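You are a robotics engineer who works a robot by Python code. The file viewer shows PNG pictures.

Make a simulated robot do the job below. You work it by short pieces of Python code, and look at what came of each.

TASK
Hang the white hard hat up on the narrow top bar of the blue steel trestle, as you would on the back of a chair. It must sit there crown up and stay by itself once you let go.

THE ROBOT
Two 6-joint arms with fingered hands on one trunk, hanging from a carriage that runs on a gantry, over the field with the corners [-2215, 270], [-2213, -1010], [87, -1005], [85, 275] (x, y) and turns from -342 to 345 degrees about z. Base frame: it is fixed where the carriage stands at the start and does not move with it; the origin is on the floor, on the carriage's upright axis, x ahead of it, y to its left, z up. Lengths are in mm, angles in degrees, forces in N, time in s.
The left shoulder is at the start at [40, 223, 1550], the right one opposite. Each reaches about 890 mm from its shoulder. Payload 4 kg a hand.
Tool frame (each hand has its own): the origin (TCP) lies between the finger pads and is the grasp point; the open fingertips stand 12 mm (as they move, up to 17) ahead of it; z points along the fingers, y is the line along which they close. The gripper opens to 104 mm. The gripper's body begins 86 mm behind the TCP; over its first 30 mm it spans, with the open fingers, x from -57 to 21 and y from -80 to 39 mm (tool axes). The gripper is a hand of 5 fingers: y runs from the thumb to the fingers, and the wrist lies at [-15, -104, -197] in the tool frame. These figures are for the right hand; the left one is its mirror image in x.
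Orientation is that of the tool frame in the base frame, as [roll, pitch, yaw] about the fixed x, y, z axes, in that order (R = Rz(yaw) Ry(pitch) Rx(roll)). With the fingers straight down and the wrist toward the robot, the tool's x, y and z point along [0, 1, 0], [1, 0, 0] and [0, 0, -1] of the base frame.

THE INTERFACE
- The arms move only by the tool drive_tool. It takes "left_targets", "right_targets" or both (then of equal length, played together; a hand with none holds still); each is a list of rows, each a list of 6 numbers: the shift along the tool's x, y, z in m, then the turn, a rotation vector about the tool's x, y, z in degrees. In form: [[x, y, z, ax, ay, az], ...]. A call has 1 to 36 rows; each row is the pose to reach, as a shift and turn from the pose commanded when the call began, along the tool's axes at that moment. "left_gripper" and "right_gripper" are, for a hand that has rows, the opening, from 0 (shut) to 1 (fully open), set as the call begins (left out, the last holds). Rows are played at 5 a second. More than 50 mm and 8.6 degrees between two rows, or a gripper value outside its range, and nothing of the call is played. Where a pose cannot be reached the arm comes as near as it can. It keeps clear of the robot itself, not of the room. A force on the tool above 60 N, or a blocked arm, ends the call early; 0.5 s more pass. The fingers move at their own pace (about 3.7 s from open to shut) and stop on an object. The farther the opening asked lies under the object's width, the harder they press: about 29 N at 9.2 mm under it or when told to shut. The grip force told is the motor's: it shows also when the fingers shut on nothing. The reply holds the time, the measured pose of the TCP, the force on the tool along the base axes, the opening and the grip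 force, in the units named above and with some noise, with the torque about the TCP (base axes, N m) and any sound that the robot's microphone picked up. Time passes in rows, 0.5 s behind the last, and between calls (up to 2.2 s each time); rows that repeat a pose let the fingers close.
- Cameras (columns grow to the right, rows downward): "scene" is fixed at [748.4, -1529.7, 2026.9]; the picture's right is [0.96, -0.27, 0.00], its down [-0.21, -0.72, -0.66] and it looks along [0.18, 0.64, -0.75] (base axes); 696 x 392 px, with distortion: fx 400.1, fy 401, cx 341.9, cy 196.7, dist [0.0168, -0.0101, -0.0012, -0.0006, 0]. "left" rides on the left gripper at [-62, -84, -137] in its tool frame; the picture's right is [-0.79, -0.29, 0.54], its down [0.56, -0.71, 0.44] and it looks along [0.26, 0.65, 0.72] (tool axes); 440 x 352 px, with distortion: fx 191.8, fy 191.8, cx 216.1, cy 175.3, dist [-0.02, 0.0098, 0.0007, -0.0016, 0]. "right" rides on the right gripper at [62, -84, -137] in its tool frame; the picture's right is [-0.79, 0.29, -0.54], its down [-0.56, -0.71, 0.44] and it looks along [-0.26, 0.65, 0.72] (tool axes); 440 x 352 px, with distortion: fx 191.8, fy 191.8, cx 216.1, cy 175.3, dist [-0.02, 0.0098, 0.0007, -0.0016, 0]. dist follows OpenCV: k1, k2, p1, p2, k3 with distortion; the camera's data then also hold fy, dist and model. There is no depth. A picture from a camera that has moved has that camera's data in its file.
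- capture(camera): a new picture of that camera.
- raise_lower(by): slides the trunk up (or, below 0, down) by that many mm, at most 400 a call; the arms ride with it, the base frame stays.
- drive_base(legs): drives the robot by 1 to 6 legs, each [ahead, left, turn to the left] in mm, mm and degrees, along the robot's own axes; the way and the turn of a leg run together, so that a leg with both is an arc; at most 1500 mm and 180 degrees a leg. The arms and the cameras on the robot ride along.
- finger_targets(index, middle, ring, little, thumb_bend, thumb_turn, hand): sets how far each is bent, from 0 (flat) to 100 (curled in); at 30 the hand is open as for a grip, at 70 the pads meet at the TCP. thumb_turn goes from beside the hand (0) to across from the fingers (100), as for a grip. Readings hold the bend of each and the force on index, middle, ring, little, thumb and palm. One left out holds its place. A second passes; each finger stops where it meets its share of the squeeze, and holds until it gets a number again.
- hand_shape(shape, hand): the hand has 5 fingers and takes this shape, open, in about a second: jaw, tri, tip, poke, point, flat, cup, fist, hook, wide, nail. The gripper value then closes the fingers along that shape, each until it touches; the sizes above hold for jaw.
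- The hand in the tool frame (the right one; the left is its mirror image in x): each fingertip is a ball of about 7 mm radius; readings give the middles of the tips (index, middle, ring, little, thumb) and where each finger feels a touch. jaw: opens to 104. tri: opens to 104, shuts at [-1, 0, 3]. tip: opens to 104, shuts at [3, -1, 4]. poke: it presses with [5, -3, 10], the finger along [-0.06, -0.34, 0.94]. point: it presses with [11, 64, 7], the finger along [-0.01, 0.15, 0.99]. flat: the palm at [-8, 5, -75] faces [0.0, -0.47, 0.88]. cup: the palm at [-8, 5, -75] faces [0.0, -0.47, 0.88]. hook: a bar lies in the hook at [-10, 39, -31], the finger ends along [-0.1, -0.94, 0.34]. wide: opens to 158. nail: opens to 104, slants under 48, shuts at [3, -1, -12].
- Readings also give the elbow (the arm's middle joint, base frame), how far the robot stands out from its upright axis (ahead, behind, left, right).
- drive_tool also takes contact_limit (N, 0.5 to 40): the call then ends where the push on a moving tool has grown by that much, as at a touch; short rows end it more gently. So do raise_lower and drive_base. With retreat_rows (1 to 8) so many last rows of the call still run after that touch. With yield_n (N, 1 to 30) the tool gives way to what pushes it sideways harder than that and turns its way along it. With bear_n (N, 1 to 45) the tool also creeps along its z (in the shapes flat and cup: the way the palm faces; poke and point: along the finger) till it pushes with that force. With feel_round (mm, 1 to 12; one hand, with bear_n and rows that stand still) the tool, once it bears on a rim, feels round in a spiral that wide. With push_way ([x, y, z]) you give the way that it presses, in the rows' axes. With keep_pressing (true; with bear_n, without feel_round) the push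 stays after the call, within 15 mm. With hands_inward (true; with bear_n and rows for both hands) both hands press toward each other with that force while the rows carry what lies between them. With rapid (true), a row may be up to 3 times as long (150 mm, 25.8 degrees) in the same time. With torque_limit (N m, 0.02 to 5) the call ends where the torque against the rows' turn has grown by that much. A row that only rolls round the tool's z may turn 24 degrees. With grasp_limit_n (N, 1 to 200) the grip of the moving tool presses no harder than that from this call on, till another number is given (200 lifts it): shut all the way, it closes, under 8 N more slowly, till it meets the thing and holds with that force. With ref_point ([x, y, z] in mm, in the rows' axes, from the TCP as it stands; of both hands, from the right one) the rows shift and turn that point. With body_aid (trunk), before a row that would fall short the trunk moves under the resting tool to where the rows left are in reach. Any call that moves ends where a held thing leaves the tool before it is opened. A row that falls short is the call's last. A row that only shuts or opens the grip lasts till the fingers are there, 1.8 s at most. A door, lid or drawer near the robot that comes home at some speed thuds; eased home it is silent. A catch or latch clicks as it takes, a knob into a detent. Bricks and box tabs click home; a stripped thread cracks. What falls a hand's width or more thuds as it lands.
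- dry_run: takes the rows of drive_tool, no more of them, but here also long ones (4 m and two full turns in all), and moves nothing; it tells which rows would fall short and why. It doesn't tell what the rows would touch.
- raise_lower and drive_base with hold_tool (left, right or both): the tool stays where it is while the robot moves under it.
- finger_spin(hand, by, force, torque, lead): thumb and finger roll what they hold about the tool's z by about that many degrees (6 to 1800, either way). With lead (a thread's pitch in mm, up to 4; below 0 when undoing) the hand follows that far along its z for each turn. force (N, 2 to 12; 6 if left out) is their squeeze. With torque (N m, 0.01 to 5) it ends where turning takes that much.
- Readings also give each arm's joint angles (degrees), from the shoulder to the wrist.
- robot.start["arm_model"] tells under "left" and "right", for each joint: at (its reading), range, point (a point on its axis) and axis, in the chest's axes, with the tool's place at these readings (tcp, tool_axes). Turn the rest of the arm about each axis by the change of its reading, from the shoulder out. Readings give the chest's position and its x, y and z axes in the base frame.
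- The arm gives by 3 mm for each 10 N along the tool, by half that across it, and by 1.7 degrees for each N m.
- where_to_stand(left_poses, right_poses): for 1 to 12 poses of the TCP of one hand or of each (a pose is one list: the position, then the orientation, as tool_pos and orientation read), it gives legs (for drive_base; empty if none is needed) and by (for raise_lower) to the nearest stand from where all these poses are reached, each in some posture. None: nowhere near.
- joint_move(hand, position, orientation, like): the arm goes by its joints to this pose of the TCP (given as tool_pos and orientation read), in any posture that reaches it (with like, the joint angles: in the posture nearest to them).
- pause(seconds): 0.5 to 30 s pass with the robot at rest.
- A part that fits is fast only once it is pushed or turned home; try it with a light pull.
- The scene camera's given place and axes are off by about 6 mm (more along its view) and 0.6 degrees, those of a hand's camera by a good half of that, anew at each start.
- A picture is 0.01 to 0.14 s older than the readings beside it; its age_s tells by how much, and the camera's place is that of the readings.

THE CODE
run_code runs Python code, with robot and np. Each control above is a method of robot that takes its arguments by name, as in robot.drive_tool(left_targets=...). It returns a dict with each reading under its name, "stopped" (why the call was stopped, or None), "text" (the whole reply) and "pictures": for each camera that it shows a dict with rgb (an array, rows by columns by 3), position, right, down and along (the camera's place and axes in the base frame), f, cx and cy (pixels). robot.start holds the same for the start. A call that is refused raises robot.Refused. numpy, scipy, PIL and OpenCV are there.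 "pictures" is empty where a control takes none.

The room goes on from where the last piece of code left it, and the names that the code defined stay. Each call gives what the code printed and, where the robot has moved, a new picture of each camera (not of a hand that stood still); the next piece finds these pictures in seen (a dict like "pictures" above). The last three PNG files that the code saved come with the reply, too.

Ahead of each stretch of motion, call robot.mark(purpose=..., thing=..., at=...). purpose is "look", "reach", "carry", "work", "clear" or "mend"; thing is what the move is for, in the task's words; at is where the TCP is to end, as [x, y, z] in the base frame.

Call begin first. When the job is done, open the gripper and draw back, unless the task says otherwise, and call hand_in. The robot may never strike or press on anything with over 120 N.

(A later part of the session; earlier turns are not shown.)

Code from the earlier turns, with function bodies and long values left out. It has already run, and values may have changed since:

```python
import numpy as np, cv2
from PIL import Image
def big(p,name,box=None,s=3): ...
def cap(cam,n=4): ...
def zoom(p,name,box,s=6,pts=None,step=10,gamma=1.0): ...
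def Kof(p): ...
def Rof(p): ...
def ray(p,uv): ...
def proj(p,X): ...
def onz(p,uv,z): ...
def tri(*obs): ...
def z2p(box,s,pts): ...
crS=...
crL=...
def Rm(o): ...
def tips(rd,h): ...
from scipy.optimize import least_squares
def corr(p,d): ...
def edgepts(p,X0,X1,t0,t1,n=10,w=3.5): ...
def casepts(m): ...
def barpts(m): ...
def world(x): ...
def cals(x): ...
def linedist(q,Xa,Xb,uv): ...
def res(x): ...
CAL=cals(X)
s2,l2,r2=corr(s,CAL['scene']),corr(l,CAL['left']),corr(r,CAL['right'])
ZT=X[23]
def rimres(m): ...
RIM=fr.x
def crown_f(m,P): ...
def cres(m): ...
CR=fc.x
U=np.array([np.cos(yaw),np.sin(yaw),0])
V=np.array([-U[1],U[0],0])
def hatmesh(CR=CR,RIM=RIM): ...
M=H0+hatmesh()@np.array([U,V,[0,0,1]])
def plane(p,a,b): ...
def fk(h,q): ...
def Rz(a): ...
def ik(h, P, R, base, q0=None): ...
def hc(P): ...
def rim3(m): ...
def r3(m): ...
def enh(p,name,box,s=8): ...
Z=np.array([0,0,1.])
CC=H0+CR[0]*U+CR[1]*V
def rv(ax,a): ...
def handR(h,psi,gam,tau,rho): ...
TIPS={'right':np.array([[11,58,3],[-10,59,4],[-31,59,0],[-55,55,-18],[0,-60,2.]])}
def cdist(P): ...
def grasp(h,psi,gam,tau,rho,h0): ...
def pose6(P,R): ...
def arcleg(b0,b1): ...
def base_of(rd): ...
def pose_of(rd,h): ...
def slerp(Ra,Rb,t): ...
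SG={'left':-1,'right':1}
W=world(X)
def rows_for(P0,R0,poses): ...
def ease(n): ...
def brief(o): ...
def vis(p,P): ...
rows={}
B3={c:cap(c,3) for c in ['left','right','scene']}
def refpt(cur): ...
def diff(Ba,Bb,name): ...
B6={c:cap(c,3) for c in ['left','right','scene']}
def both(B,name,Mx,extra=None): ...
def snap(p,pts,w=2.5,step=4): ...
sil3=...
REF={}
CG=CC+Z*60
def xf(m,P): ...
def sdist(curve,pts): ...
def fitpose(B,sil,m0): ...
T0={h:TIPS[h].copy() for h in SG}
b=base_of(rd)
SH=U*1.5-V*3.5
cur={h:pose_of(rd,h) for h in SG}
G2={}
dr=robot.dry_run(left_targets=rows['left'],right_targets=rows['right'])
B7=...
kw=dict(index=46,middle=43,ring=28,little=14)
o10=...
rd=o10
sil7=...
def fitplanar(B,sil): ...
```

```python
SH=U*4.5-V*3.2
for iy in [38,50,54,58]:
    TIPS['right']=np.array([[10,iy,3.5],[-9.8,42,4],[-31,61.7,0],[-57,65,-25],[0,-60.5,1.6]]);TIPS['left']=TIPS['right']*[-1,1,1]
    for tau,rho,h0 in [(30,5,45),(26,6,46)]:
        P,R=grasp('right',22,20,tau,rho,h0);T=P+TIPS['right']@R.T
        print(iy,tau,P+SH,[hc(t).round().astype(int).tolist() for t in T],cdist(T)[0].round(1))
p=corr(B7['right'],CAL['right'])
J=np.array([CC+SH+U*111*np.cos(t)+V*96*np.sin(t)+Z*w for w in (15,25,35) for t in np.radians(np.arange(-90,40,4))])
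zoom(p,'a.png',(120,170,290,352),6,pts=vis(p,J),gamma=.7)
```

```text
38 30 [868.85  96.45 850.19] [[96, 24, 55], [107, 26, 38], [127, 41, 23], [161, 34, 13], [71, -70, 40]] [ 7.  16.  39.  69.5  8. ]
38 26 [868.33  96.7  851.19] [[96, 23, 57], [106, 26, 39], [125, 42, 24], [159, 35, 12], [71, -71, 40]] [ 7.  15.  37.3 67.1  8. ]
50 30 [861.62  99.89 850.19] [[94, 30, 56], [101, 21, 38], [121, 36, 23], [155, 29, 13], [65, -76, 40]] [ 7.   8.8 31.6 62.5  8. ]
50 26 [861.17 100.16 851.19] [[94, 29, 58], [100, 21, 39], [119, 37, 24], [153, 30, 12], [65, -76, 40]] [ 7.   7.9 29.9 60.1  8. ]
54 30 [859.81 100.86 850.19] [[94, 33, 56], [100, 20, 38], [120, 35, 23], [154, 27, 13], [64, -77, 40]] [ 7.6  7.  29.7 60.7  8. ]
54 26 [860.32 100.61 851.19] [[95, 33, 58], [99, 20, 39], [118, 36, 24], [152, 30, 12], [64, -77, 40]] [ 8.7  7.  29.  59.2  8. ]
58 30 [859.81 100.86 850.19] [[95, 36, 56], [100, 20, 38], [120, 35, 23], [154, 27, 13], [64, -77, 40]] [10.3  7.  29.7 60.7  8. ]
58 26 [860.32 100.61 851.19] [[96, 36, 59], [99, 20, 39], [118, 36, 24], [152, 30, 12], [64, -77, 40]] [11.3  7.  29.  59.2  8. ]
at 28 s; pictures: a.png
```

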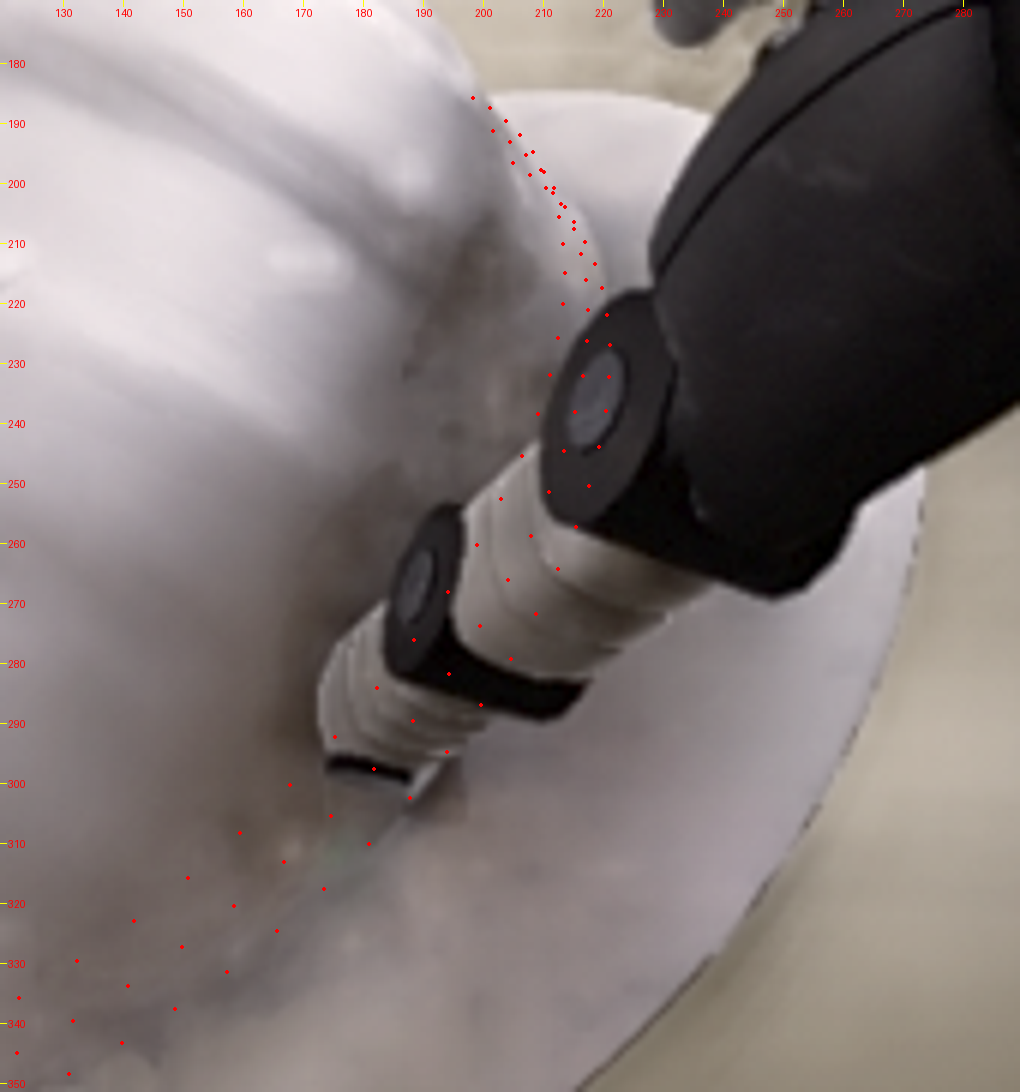

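```python
for h in SG: rd=robot.finger_targets(hand=h,index=31)
cur={h:pose_of(rd,h) for h in SG}
for h in SG:
    TIPS[h]=np.array(rd[h+'_fingertips']);P,R=grasp(h,22,20,29,5,45);P=P+SH;G2[h]=(P,R);Pe=P+SG[h]*U*12
    print(h,cur[h][0],Pe,TIPS[h].tolist())
    rows[h]=rows_for(*cur[h],[(cur[h][0]+(Pe-cur[h][0])*t,slerp(cur[h][1],R,t)) for t in [.7]+[1]*12])
o11=robot.drive_tool(left_targets=rows['left'],right_targets=rows['right'],bear_n=22,hands_inward=True,ref_point=refpt(cur));brief(o11);rd=o11
for h in SG: print(h,[hc(t-SH).round().astype(int).tolist() for t in tips(rd,h)],cdist(tips(rd,h)-SH)[0].round(1))
```

```text
left [783.2 315.5 858.4] [777.51 300.71 850.19] [[-10.6, 57.1, 3.4], [10.1, 42.0, 3.7], [31.4, 61.8, -0.2], [57.8, 66.2, -26.5], [0.0, -60.7, 1.6]]
right [874.8  89.5 857.8] [866.49  88.86 850.19] [[10.4, 51.1, 4.7], [-9.5, 41.8, 4.3], [-30.6, 61.7, -0.2], [-56.5, 65.2, -26.4], [-0.4, -60.5, 1.6]]
stopped None
clock: 33.4
left_tool_pos: [786.5, 283.2, 849.9]
left_orientation: [170.4, 60.1, 122.8]
left_force: [-6.5, 21.3, 1.3]
left_mean force: [-5.0, 15.34, 0.97]
left_ft_torque: [0.12, 0.11, 0.48]
left_bend: [31.0, 40.0, 28.0, 13.0, 27.0, 99.0]
left_finger forces: [0.0, 16.6, 0.0, 0.1, 4.5, 0.0]
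left_fingertips: [[-10.6, 57.1, 3.4], [10.2, 47.1, 3.4], [31.4, 61.8, -0.2], [57.8, 66.2, -26.5], [2.6, -63.6, 0.2]]
left_touch: [-, [6.2, 45.8, 10.5], -, -, [1.4, -58.6, 4.6]]
left_joint angles: [50.4, -4.2, 0.0, 39.9, 47.1, -32.5, 13.0]
left_elbow: [305.4, 207.5, 1000.5]
right_tool_pos: [860.6, 106.5, 850.7]
right_orientation: [171.2, -59.7, 101.1]
right_force: [8.6, -22.1, 0.4]
right_mean force: [5.73, -15.57, 1.21]
right_ft_torque: [-0.18, 0.19, -0.24]
right_bend: [30.0, 42.0, 28.0, 13.0, 27.0, 99.0]
right_finger forces: [0.0, 14.7, 0.0, 0.0, 7.5, 0.0]
right_fingertips: [[11.0, 58.0, 2.9], [-9.7, 44.1, 3.7], [-30.6, 61.7, -0.2], [-56.5, 65.2, -26.4], [-1.5, -62.7, -0.5]]
right_touch: [-, [-5.9, 44.3, 11.8], -, -, [-0.6, -61.2, 5.1]]
right_joint angles: [50.3, -2.5, 0.0, 40.5, 47.7, -33.8, 13.3]
right_elbow: [460.9, -169.9, 1000.5]
left joints allow a turn about the tool's z of: [0.0, -50.0]
right joints allow a turn about the tool's z of: [50.0, 0.0]
trunk travel left (down, up): [-370.0, 430.0]
robot x, y, heading: [83.6, -98.8, 22.7]
chest position: [82.4, -101.9, 1197.0]
chest axes: [[0.9239, 0.3827, 0.0003], [-0.3827, 0.9239, -0.0001], [-0.0003, 0.0, 1.0]]
left [[-121, 40, 57], [-129, 29, 38], [-147, 40, 23], [-182, 34, 13], [-94, -76, 37]] [ 4.6  4.4 24.3 56.2  4.3]
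right [[91, 39, 58], [96, 24, 39], [116, 37, 24], [151, 29, 15], [60, -77, 40]] [ 8.2  5.1 26.8 58.   5.1]
at 33 s; pictures: scene, right, left
```

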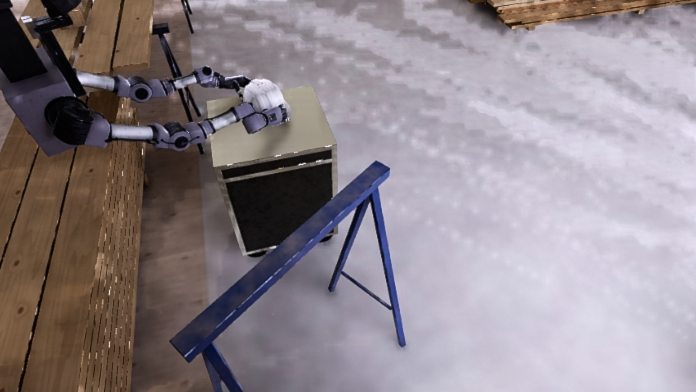

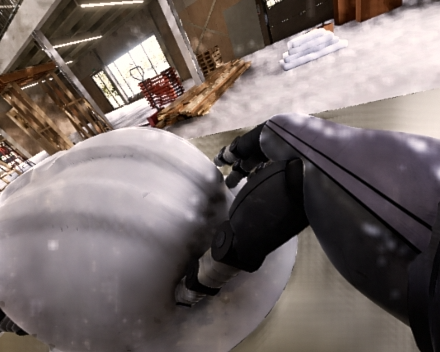

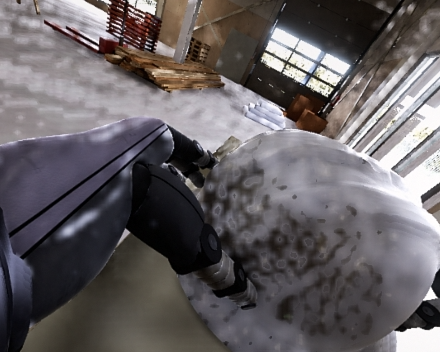

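```python
B8={c:cap(c,3) for c in ['left','right','scene']}
robot.mark(purpose='carry',thing='white hard hat',at=[610.,-960.,1143.])
o12=robot.raise_lower(by=20);brief(o12);rd=o12
B9={c:cap(c,3) for c in ['left','right','scene']}
def diff(Ba,Bb,name):
    o=[]
    for c in ['left','right']:
        a=np.asarray(Ba[c]['rgb']).mean(2);b_=np.asarray(Bb[c]['rgb']).mean(2);x0=130 if c=='left' else 0
        o.append(np.dstack([a,b_,b_])[110:352,x0:x0+310])
    Image.fromarray(np.hstack(o).astype(np.uint8)).resize((1860,726),Image.BICUBIC).save(name)
diff(B8,B9,'a.png')
```

```text
stopped None
clock: 34.4
left_tool_pos: [786.3, 279.8, 869.0]
left_orientation: [170.3, 60.2, 122.6]
left_force: [-6.7, 18.3, -1.9]
left_ft_torque: [0.17, 0.02, 0.45]
left_bend: [31.0, 39.0, 28.0, 13.0, 25.0, 100.0]
left_finger forces: [0.0, 15.9, 0.1, 0.0, 4.4, 0.1]
left_fingertips: [[-10.6, 57.1, 3.4], [9.9, 46.6, 3.5], [31.4, 61.8, -0.2], [57.8, 66.2, -26.5], [3.0, -64.3, -0.6]]
left_touch: [-, [5.8, 47.5, 9.6], -, -, [2.3, -61.2, 3.3]]
left_joint angles: [50.5, -4.3, 0.0, 39.3, 47.7, -32.3, 12.2]
left_elbow: [302.0, 206.7, 1020.2]
right_tool_pos: [858.1, 107.3, 866.9]
right_orientation: [171.2, -59.7, 101.1]
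right_force: [6.6, -18.8, -1.7]
right_ft_torque: [-0.15, 0.04, -0.22]
right_bend: [30.0, 42.0, 28.0, 13.0, 26.0, 100.0]
right_finger forces: [0.0, 13.3, 0.0, 0.0, 6.0, 0.0]
right_fingertips: [[11.0, 58.0, 2.9], [-9.7, 44.1, 3.7], [-30.6, 61.7, -0.2], [-56.5, 65.2, -26.4], [-3.9, -62.9, -0.2]]
right_touch: [-, [-5.5, 44.3, 12.0], -, -, [-3.8, -60.9, 5.4]]
right_joint angles: [50.1, -2.5, 0.0, 40.3, 48.0, -33.5, 12.7]
right_elbow: [461.4, -167.1, 1021.2]
trunk travel left (down, up): [-390.0, 410.0]
robot x, y, heading: [83.5, -98.8, 22.7]
chest position: [81.4, -101.1, 1216.6]
chest axes: [[0.9239, 0.3827, -0.0007], [-0.3827, 0.9239, 0.0], [0.0007, 0.0002, 1.0]]
at 34 s; pictures: scene, right, left, a.png
```

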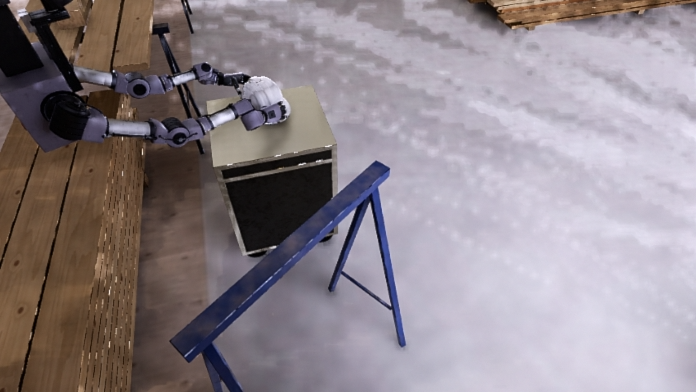

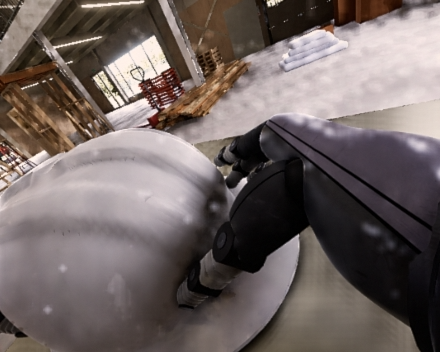

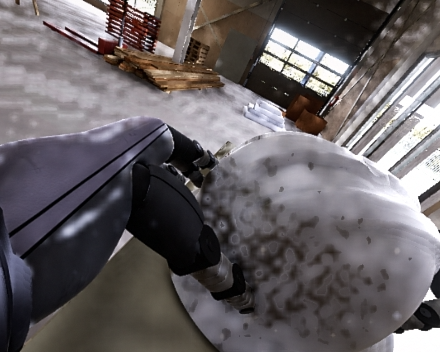

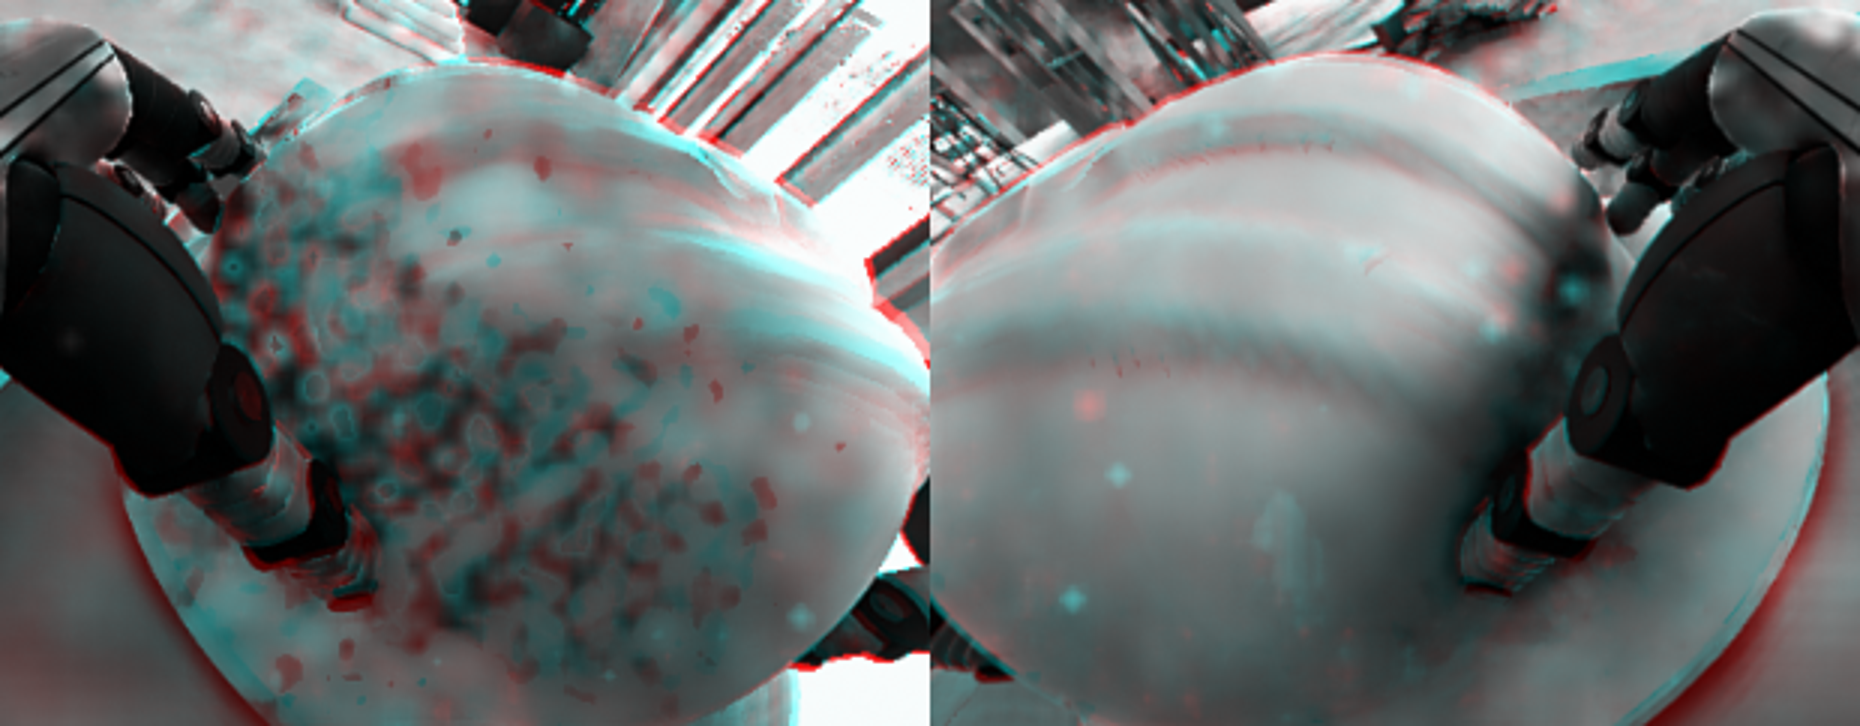

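```python
o13=robot.pause(seconds=2);brief(o13);rd=o13
B10={c:cap(c,3) for c in ['left','right','scene']}
diff(B9,B10,'a.png')
```

```text
stopped None
clock: 36.4
left_tool_pos: [785.9, 280.3, 868.8]
left_orientation: [170.3, 60.2, 122.6]
left_force: [-6.4, 18.1, -1.1]
left_mean force: [-6.44, 18.94, -1.86]
left_ft_torque: [0.16, 0.01, 0.49]
left_bend: [31.0, 39.0, 28.0, 13.0, 25.0, 100.0]
left_finger forces: [0.0, 16.0, 0.0, 0.1, 4.3, 0.0]
left_fingertips: [[-10.6, 57.1, 3.4], [9.9, 46.6, 3.5], [31.4, 61.8, -0.2], [57.8, 66.2, -26.5], [3.0, -64.3, -0.6]]
left_touch: [-, [5.6, 46.2, 9.8], -, -, [2.7, -61.3, 4.1]]
left_joint angles: [50.5, -4.3, 0.0, 39.3, 47.7, -32.3, 12.2]
left_elbow: [302.0, 206.7, 1020.2]
right_tool_pos: [857.4, 108.2, 866.4]
right_orientation: [171.0, -59.7, 101.3]
right_force: [6.7, -19.7, -1.3]
right_mean force: [6.55, -18.89, -1.76]
right_ft_torque: [-0.15, 0.02, -0.21]
right_bend: [30.0, 42.0, 28.0, 13.0, 26.0, 100.0]
right_finger forces: [0.0, 13.3, 0.0, 0.0, 6.0, 0.0]
right_fingertips: [[11.0, 58.0, 2.9], [-9.7, 44.1, 3.7], [-30.6, 61.7, -0.2], [-56.5, 65.2, -26.4], [-3.9, -62.9, -0.2]]
right_touch: [-, [-6.0, 43.5, 11.7], -, -, [-3.4, -61.2, 5.2]]
right_joint angles: [50.1, -2.5, 0.0, 40.4, 48.0, -33.5, 12.7]
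right_elbow: [462.8, -171.6, 1020.5]
trunk travel left (down, up): [-390.0, 410.0]
robot x, y, heading: [83.6, -98.8, 22.7]
chest position: [81.8, -101.0, 1216.6]
chest axes: [[0.9239, 0.3827, -0.0003], [-0.3827, 0.9239, 0.0], [0.0003, 0.0001, 1.0]]
at 36 s; pictures: scene, a.png
```

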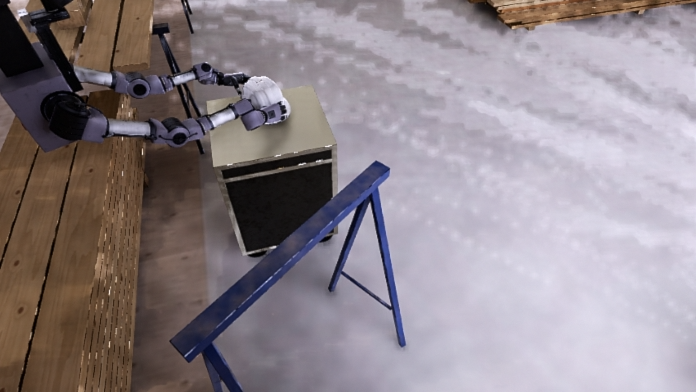

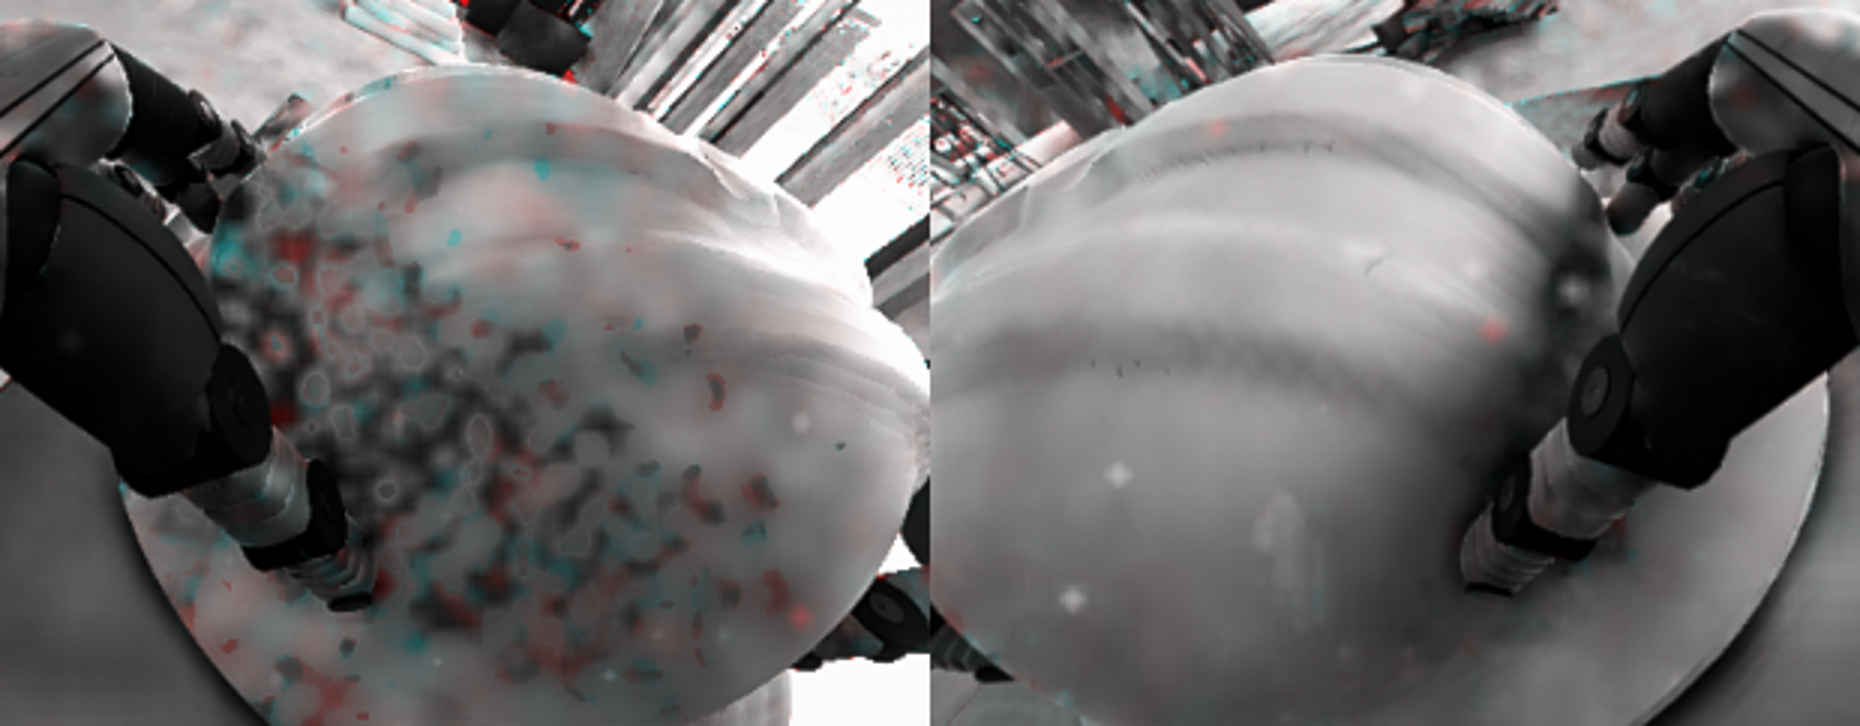

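```python
robot.mark(purpose='carry',thing='white hard hat',at=[600.,-1005.,1145.])
o14=robot.raise_lower(by=328);brief(o14);rd=o14
B11={c:cap(c,3) for c in ['left','right','scene']}
diff(B10,B11,'a.png')
```

```text
stopped None
clock: 40.7
left_tool_pos: [785.7, 281.0, 1195.7]
left_orientation: [170.4, 60.3, 122.5]
left_force: [-6.5, 19.0, -2.4]
left_ft_torque: [0.19, 0.03, 0.42]
left_bend: [31.0, 39.0, 28.0, 13.0, 24.0, 100.0]
left_finger forces: [0.1, 15.4, 0.1, 0.1, 4.8, 0.0]
left_fingertips: [[-10.6, 57.1, 3.4], [9.9, 46.6, 3.5], [31.4, 61.8, -0.2], [57.8, 66.2, -26.5], [4.0, -65.5, -1.2]]
left_touch: [-, [7.6, 46.8, 10.5], -, -, [2.6, -61.2, 4.0]]
left_joint angles: [50.5, -4.2, 0.0, 39.1, 48.1, -32.3, 11.9]
left_elbow: [303.9, 208.6, 1351.5]
right_tool_pos: [857.6, 108.5, 1194.9]
right_orientation: [171.0, -59.7, 101.3]
right_force: [6.2, -19.7, -2.0]
right_ft_torque: [-0.18, -0.04, -0.25]
right_bend: [30.0, 42.0, 28.0, 13.0, 25.0, 100.0]
right_finger forces: [0.1, 13.1, 0.1, 0.0, 5.9, 0.0]
right_fingertips: [[11.0, 58.0, 2.9], [-9.7, 44.1, 3.7], [-30.6, 61.7, -0.2], [-56.5, 65.2, -26.4], [-5.0, -63.0, 0.2]]
right_touch: [-, [-6.0, 44.6, 11.2], -, -, [-3.1, -60.6, 5.6]]
right_joint angles: [50.0, -2.6, 0.0, 40.5, 47.9, -33.5, 12.8]
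right_elbow: [459.6, -169.0, 1349.3]
trunk travel left (down, up): [-718.0, 82.0]
robot x, y, heading: [83.6, -98.8, 22.7]
chest position: [81.8, -101.0, 1546.1]
chest axes: [[0.9239, 0.3827, -0.0004], [-0.3827, 0.9239, 0.0], [0.0004, 0.0002, 1.0]]
at 41 s; pictures: scene, right, left, a.png
```

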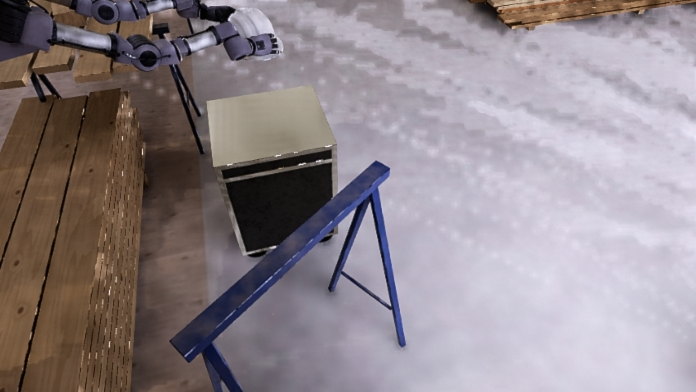

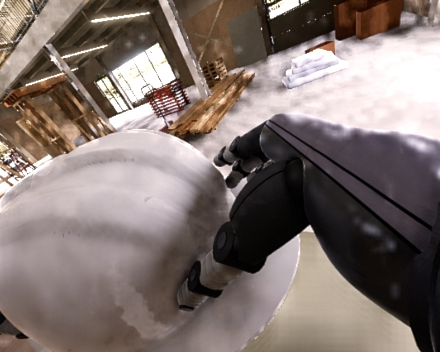

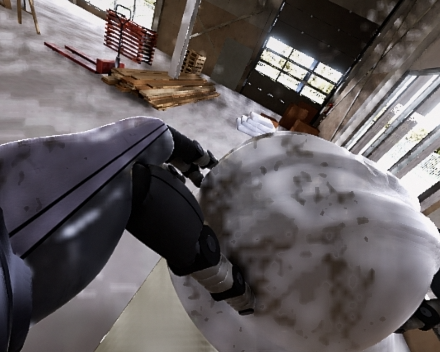

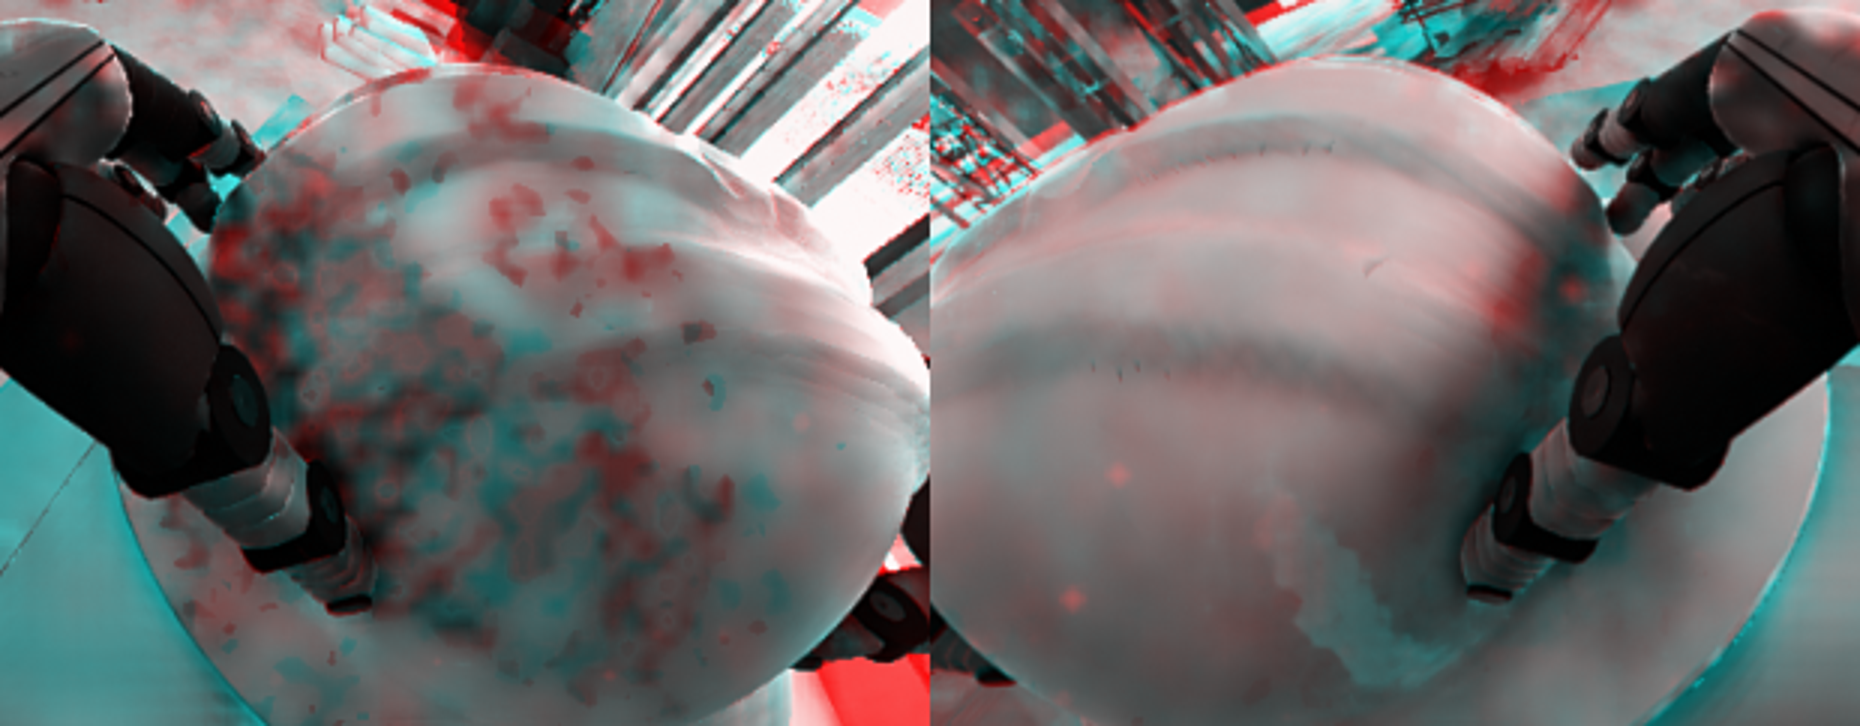

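```python
o15=robot.drive_base(legs=[[0,0,-64.5]]);brief(o15);rd=o15
B12={c:cap(c,3) for c in ['left','right','scene']}
diff(B11,B12,'a.png')
BP=np.array([W[a]*(1-t)+W[b_]*t for a,b_ in [('bFL','bNL'),('bFR','bNR'),('bFLb','bNLb')] for t in np.linspace(0,1,25)])
ims=[]
for c in SG:
    p=corr(B12[c],CAL[c]);zoom(p,'t.jpg',(0,0,440,352),2,pts=vis(p,BP),step=20);ims.append(np.array(Image.open('t.jpg')))
Image.fromarray(np.hstack(ims)).save('b.png')
```

```text
stopped None
clock: 44.0
left_tool_pos: [742.9, -553.1, 1196.1]
left_orientation: [170.4, 60.2, 59.5]
left_force: [13.3, 14.4, -1.7]
left_ft_torque: [0.11, -0.16, 0.37]
left_bend: [31.0, 39.0, 28.0, 13.0, 24.0, 100.0]
left_finger forces: [0.0, 15.4, 0.1, 0.0, 4.6, 0.0]
left_fingertips: [[-10.6, 57.1, 3.4], [9.9, 46.6, 3.5], [31.4, 61.8, -0.2], [57.8, 66.2, -26.5], [4.0, -65.5, -1.2]]
left_touch: [-, [5.7, 47.1, 9.3], -, -, [4.5, -61.3, 4.0]]
left_joint angles: [50.5, -4.2, 0.0, 39.4, 47.8, -32.4, 12.1]
left_elbow: [457.3, -160.9, 1351.1]
right_tool_pos: [620.6, -696.3, 1195.3]
right_orientation: [170.7, -59.7, 38.6]
right_force: [-13.5, -14.1, -2.2]
right_ft_torque: [-0.06, 0.17, -0.2]
right_bend: [30.0, 42.0, 28.0, 13.0, 25.0, 100.0]
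right_finger forces: [0.1, 13.0, 0.0, 0.1, 5.9, 0.0]
right_fingertips: [[11.0, 58.0, 2.9], [-9.7, 44.1, 3.7], [-30.6, 61.7, -0.2], [-56.5, 65.2, -26.4], [-3.1, -62.3, 0.5]]
right_touch: [-, [-6.5, 43.7, 11.6], -, -, [-3.3, -60.5, 5.5]]
right_joint angles: [50.1, -2.6, 0.0, 40.4, 48.0, -33.5, 12.7]
right_elbow: [195.7, -469.7, 1344.9]
trunk travel left (down, up): [-718.0, 82.0]
robot x, y, heading: [82.5, -102.7, -40.4]
chest position: [82.0, -100.7, 1545.9]
chest axes: [[0.7609, -0.6489, -0.0003], [0.6489, 0.7609, 0.0001], [0.0002, -0.0003, 1.0]]
at 44 s; pictures: scene, right, left, a.png, b.png
```

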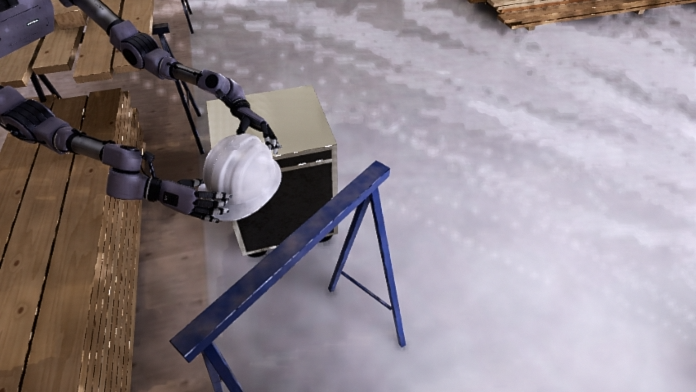

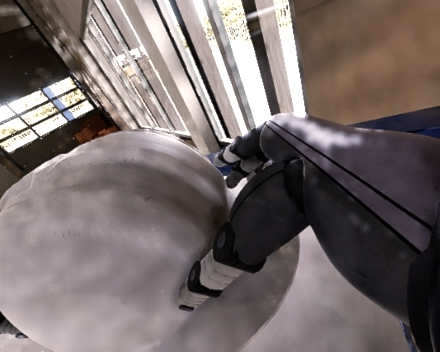

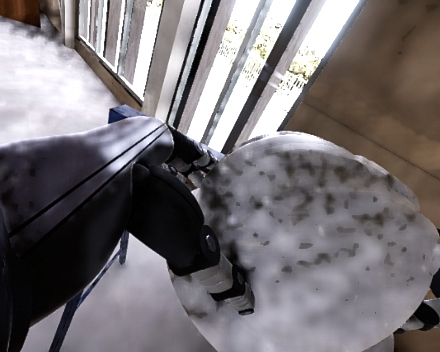

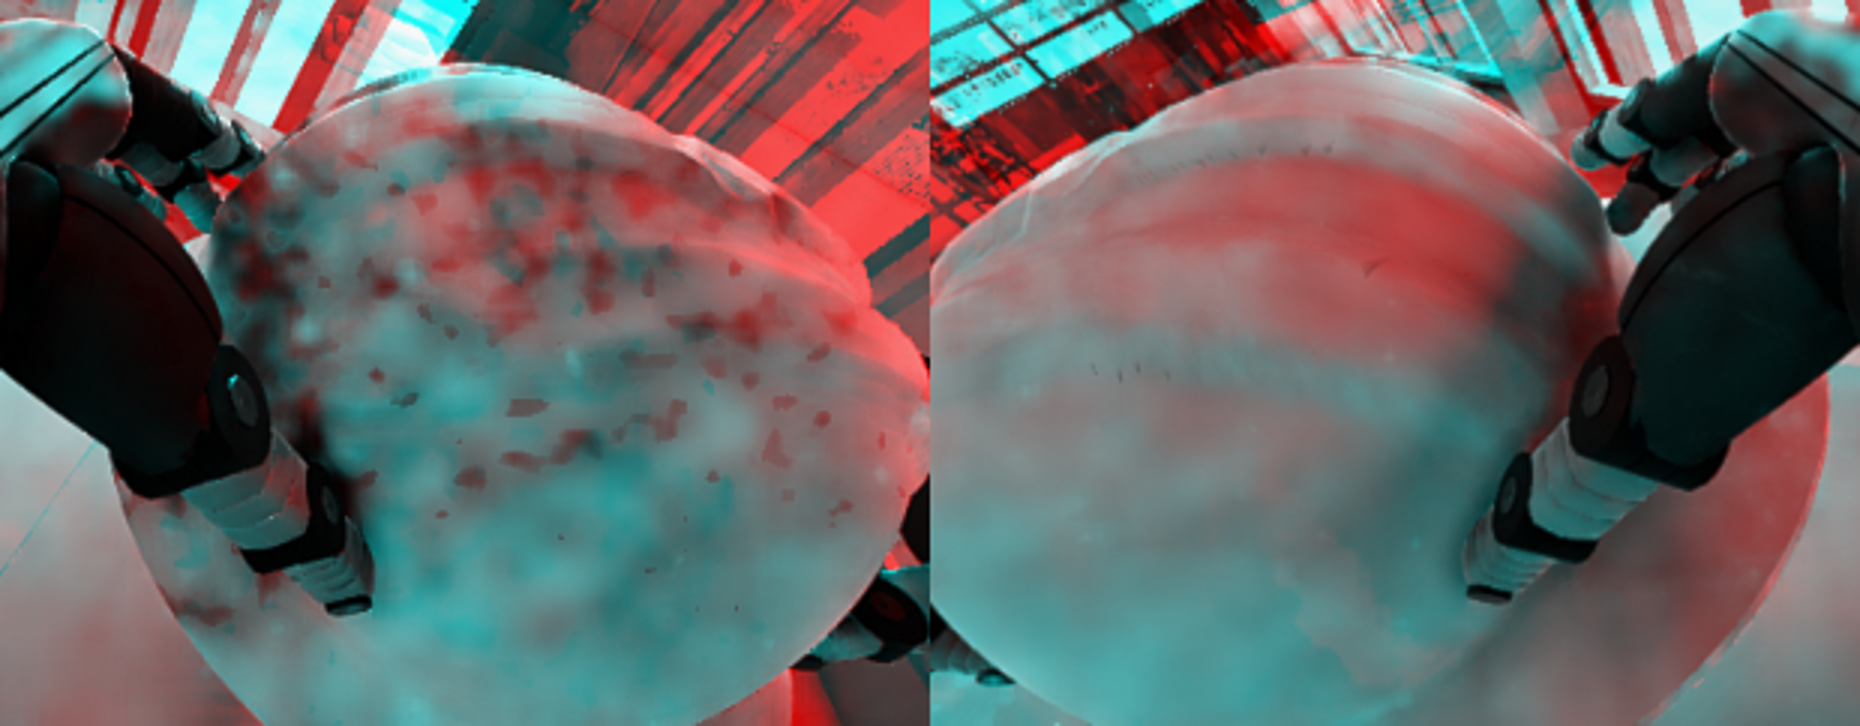

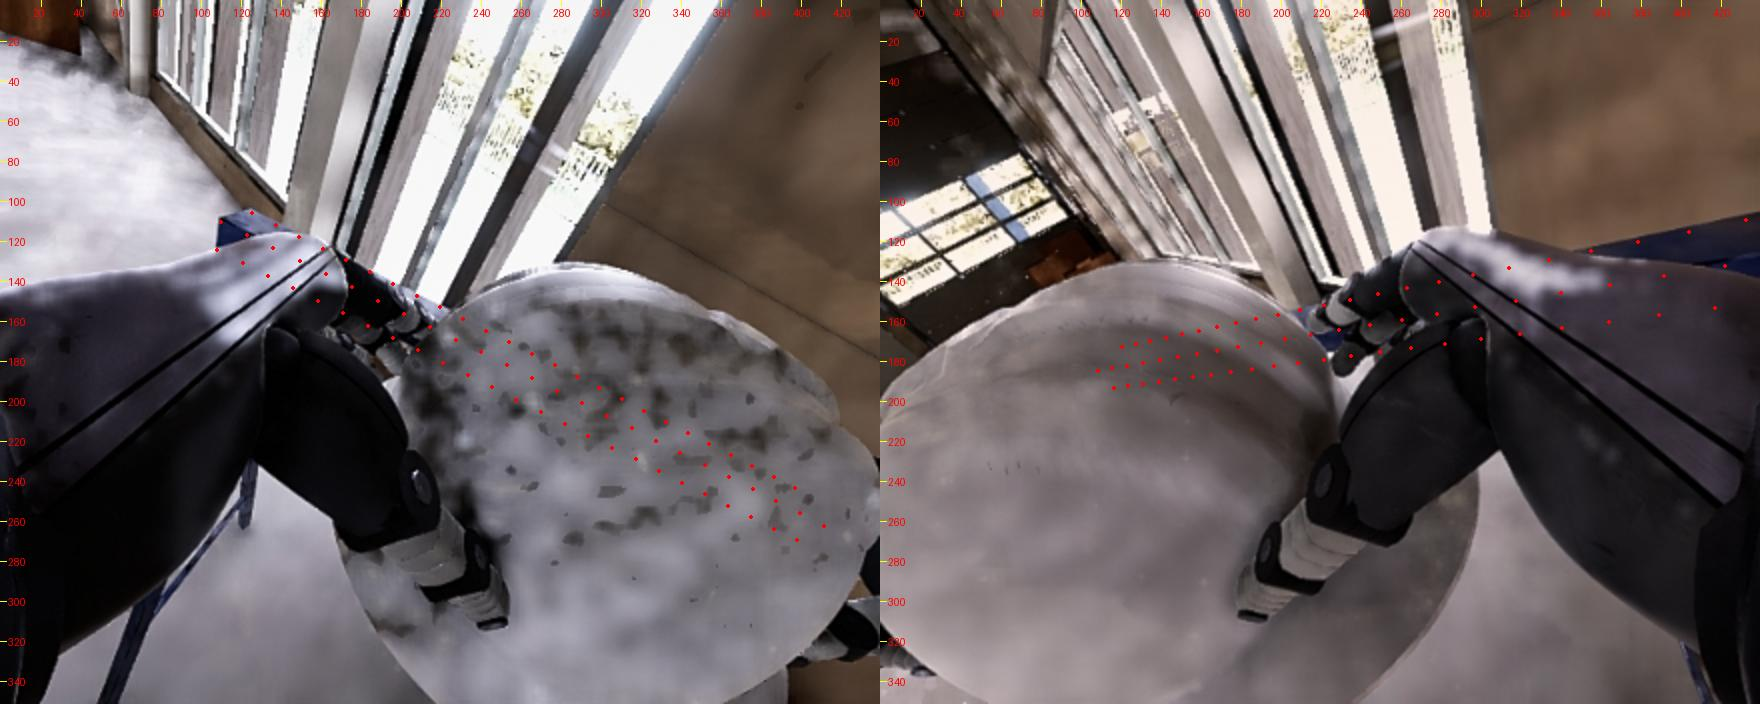

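```python
pl,pr,ps=[corr(B12[c],CAL[c]) for c in ['left','right','scene']]
KP=np.array([W[k] for k in ['bFL','bFR','bFLb','fFL','fFR','fNL','fNR']])
zoom(pl,'a.png',(90,90,170,140),12,pts=vis(pl,KP),gamma=.7)
zoom(pr,'b.png',(330,90,440,150),10,pts=vis(pr,BP),gamma=.6)
bA=base_of(o13);bN=base_of(rd)
def carry(P,b0,b1): return (P-[b0[0],b0[1],b0[3]])@Rz(b1[2]-b0[2]).T+[b1[0],b1[1],b1[3]]
MH=carry((M-CG)@Rz(-2.5).T+CG+SH+Z*15,bA,bN)
zoom(ps,'c.png',(180,110,300,235),9,pts=vis(ps,np.vstack([MH[-80:],tips(rd,'left'),tips(rd,'right')])))
```

```text
at 44 s; pictures: a.png, b.png, c.png
```

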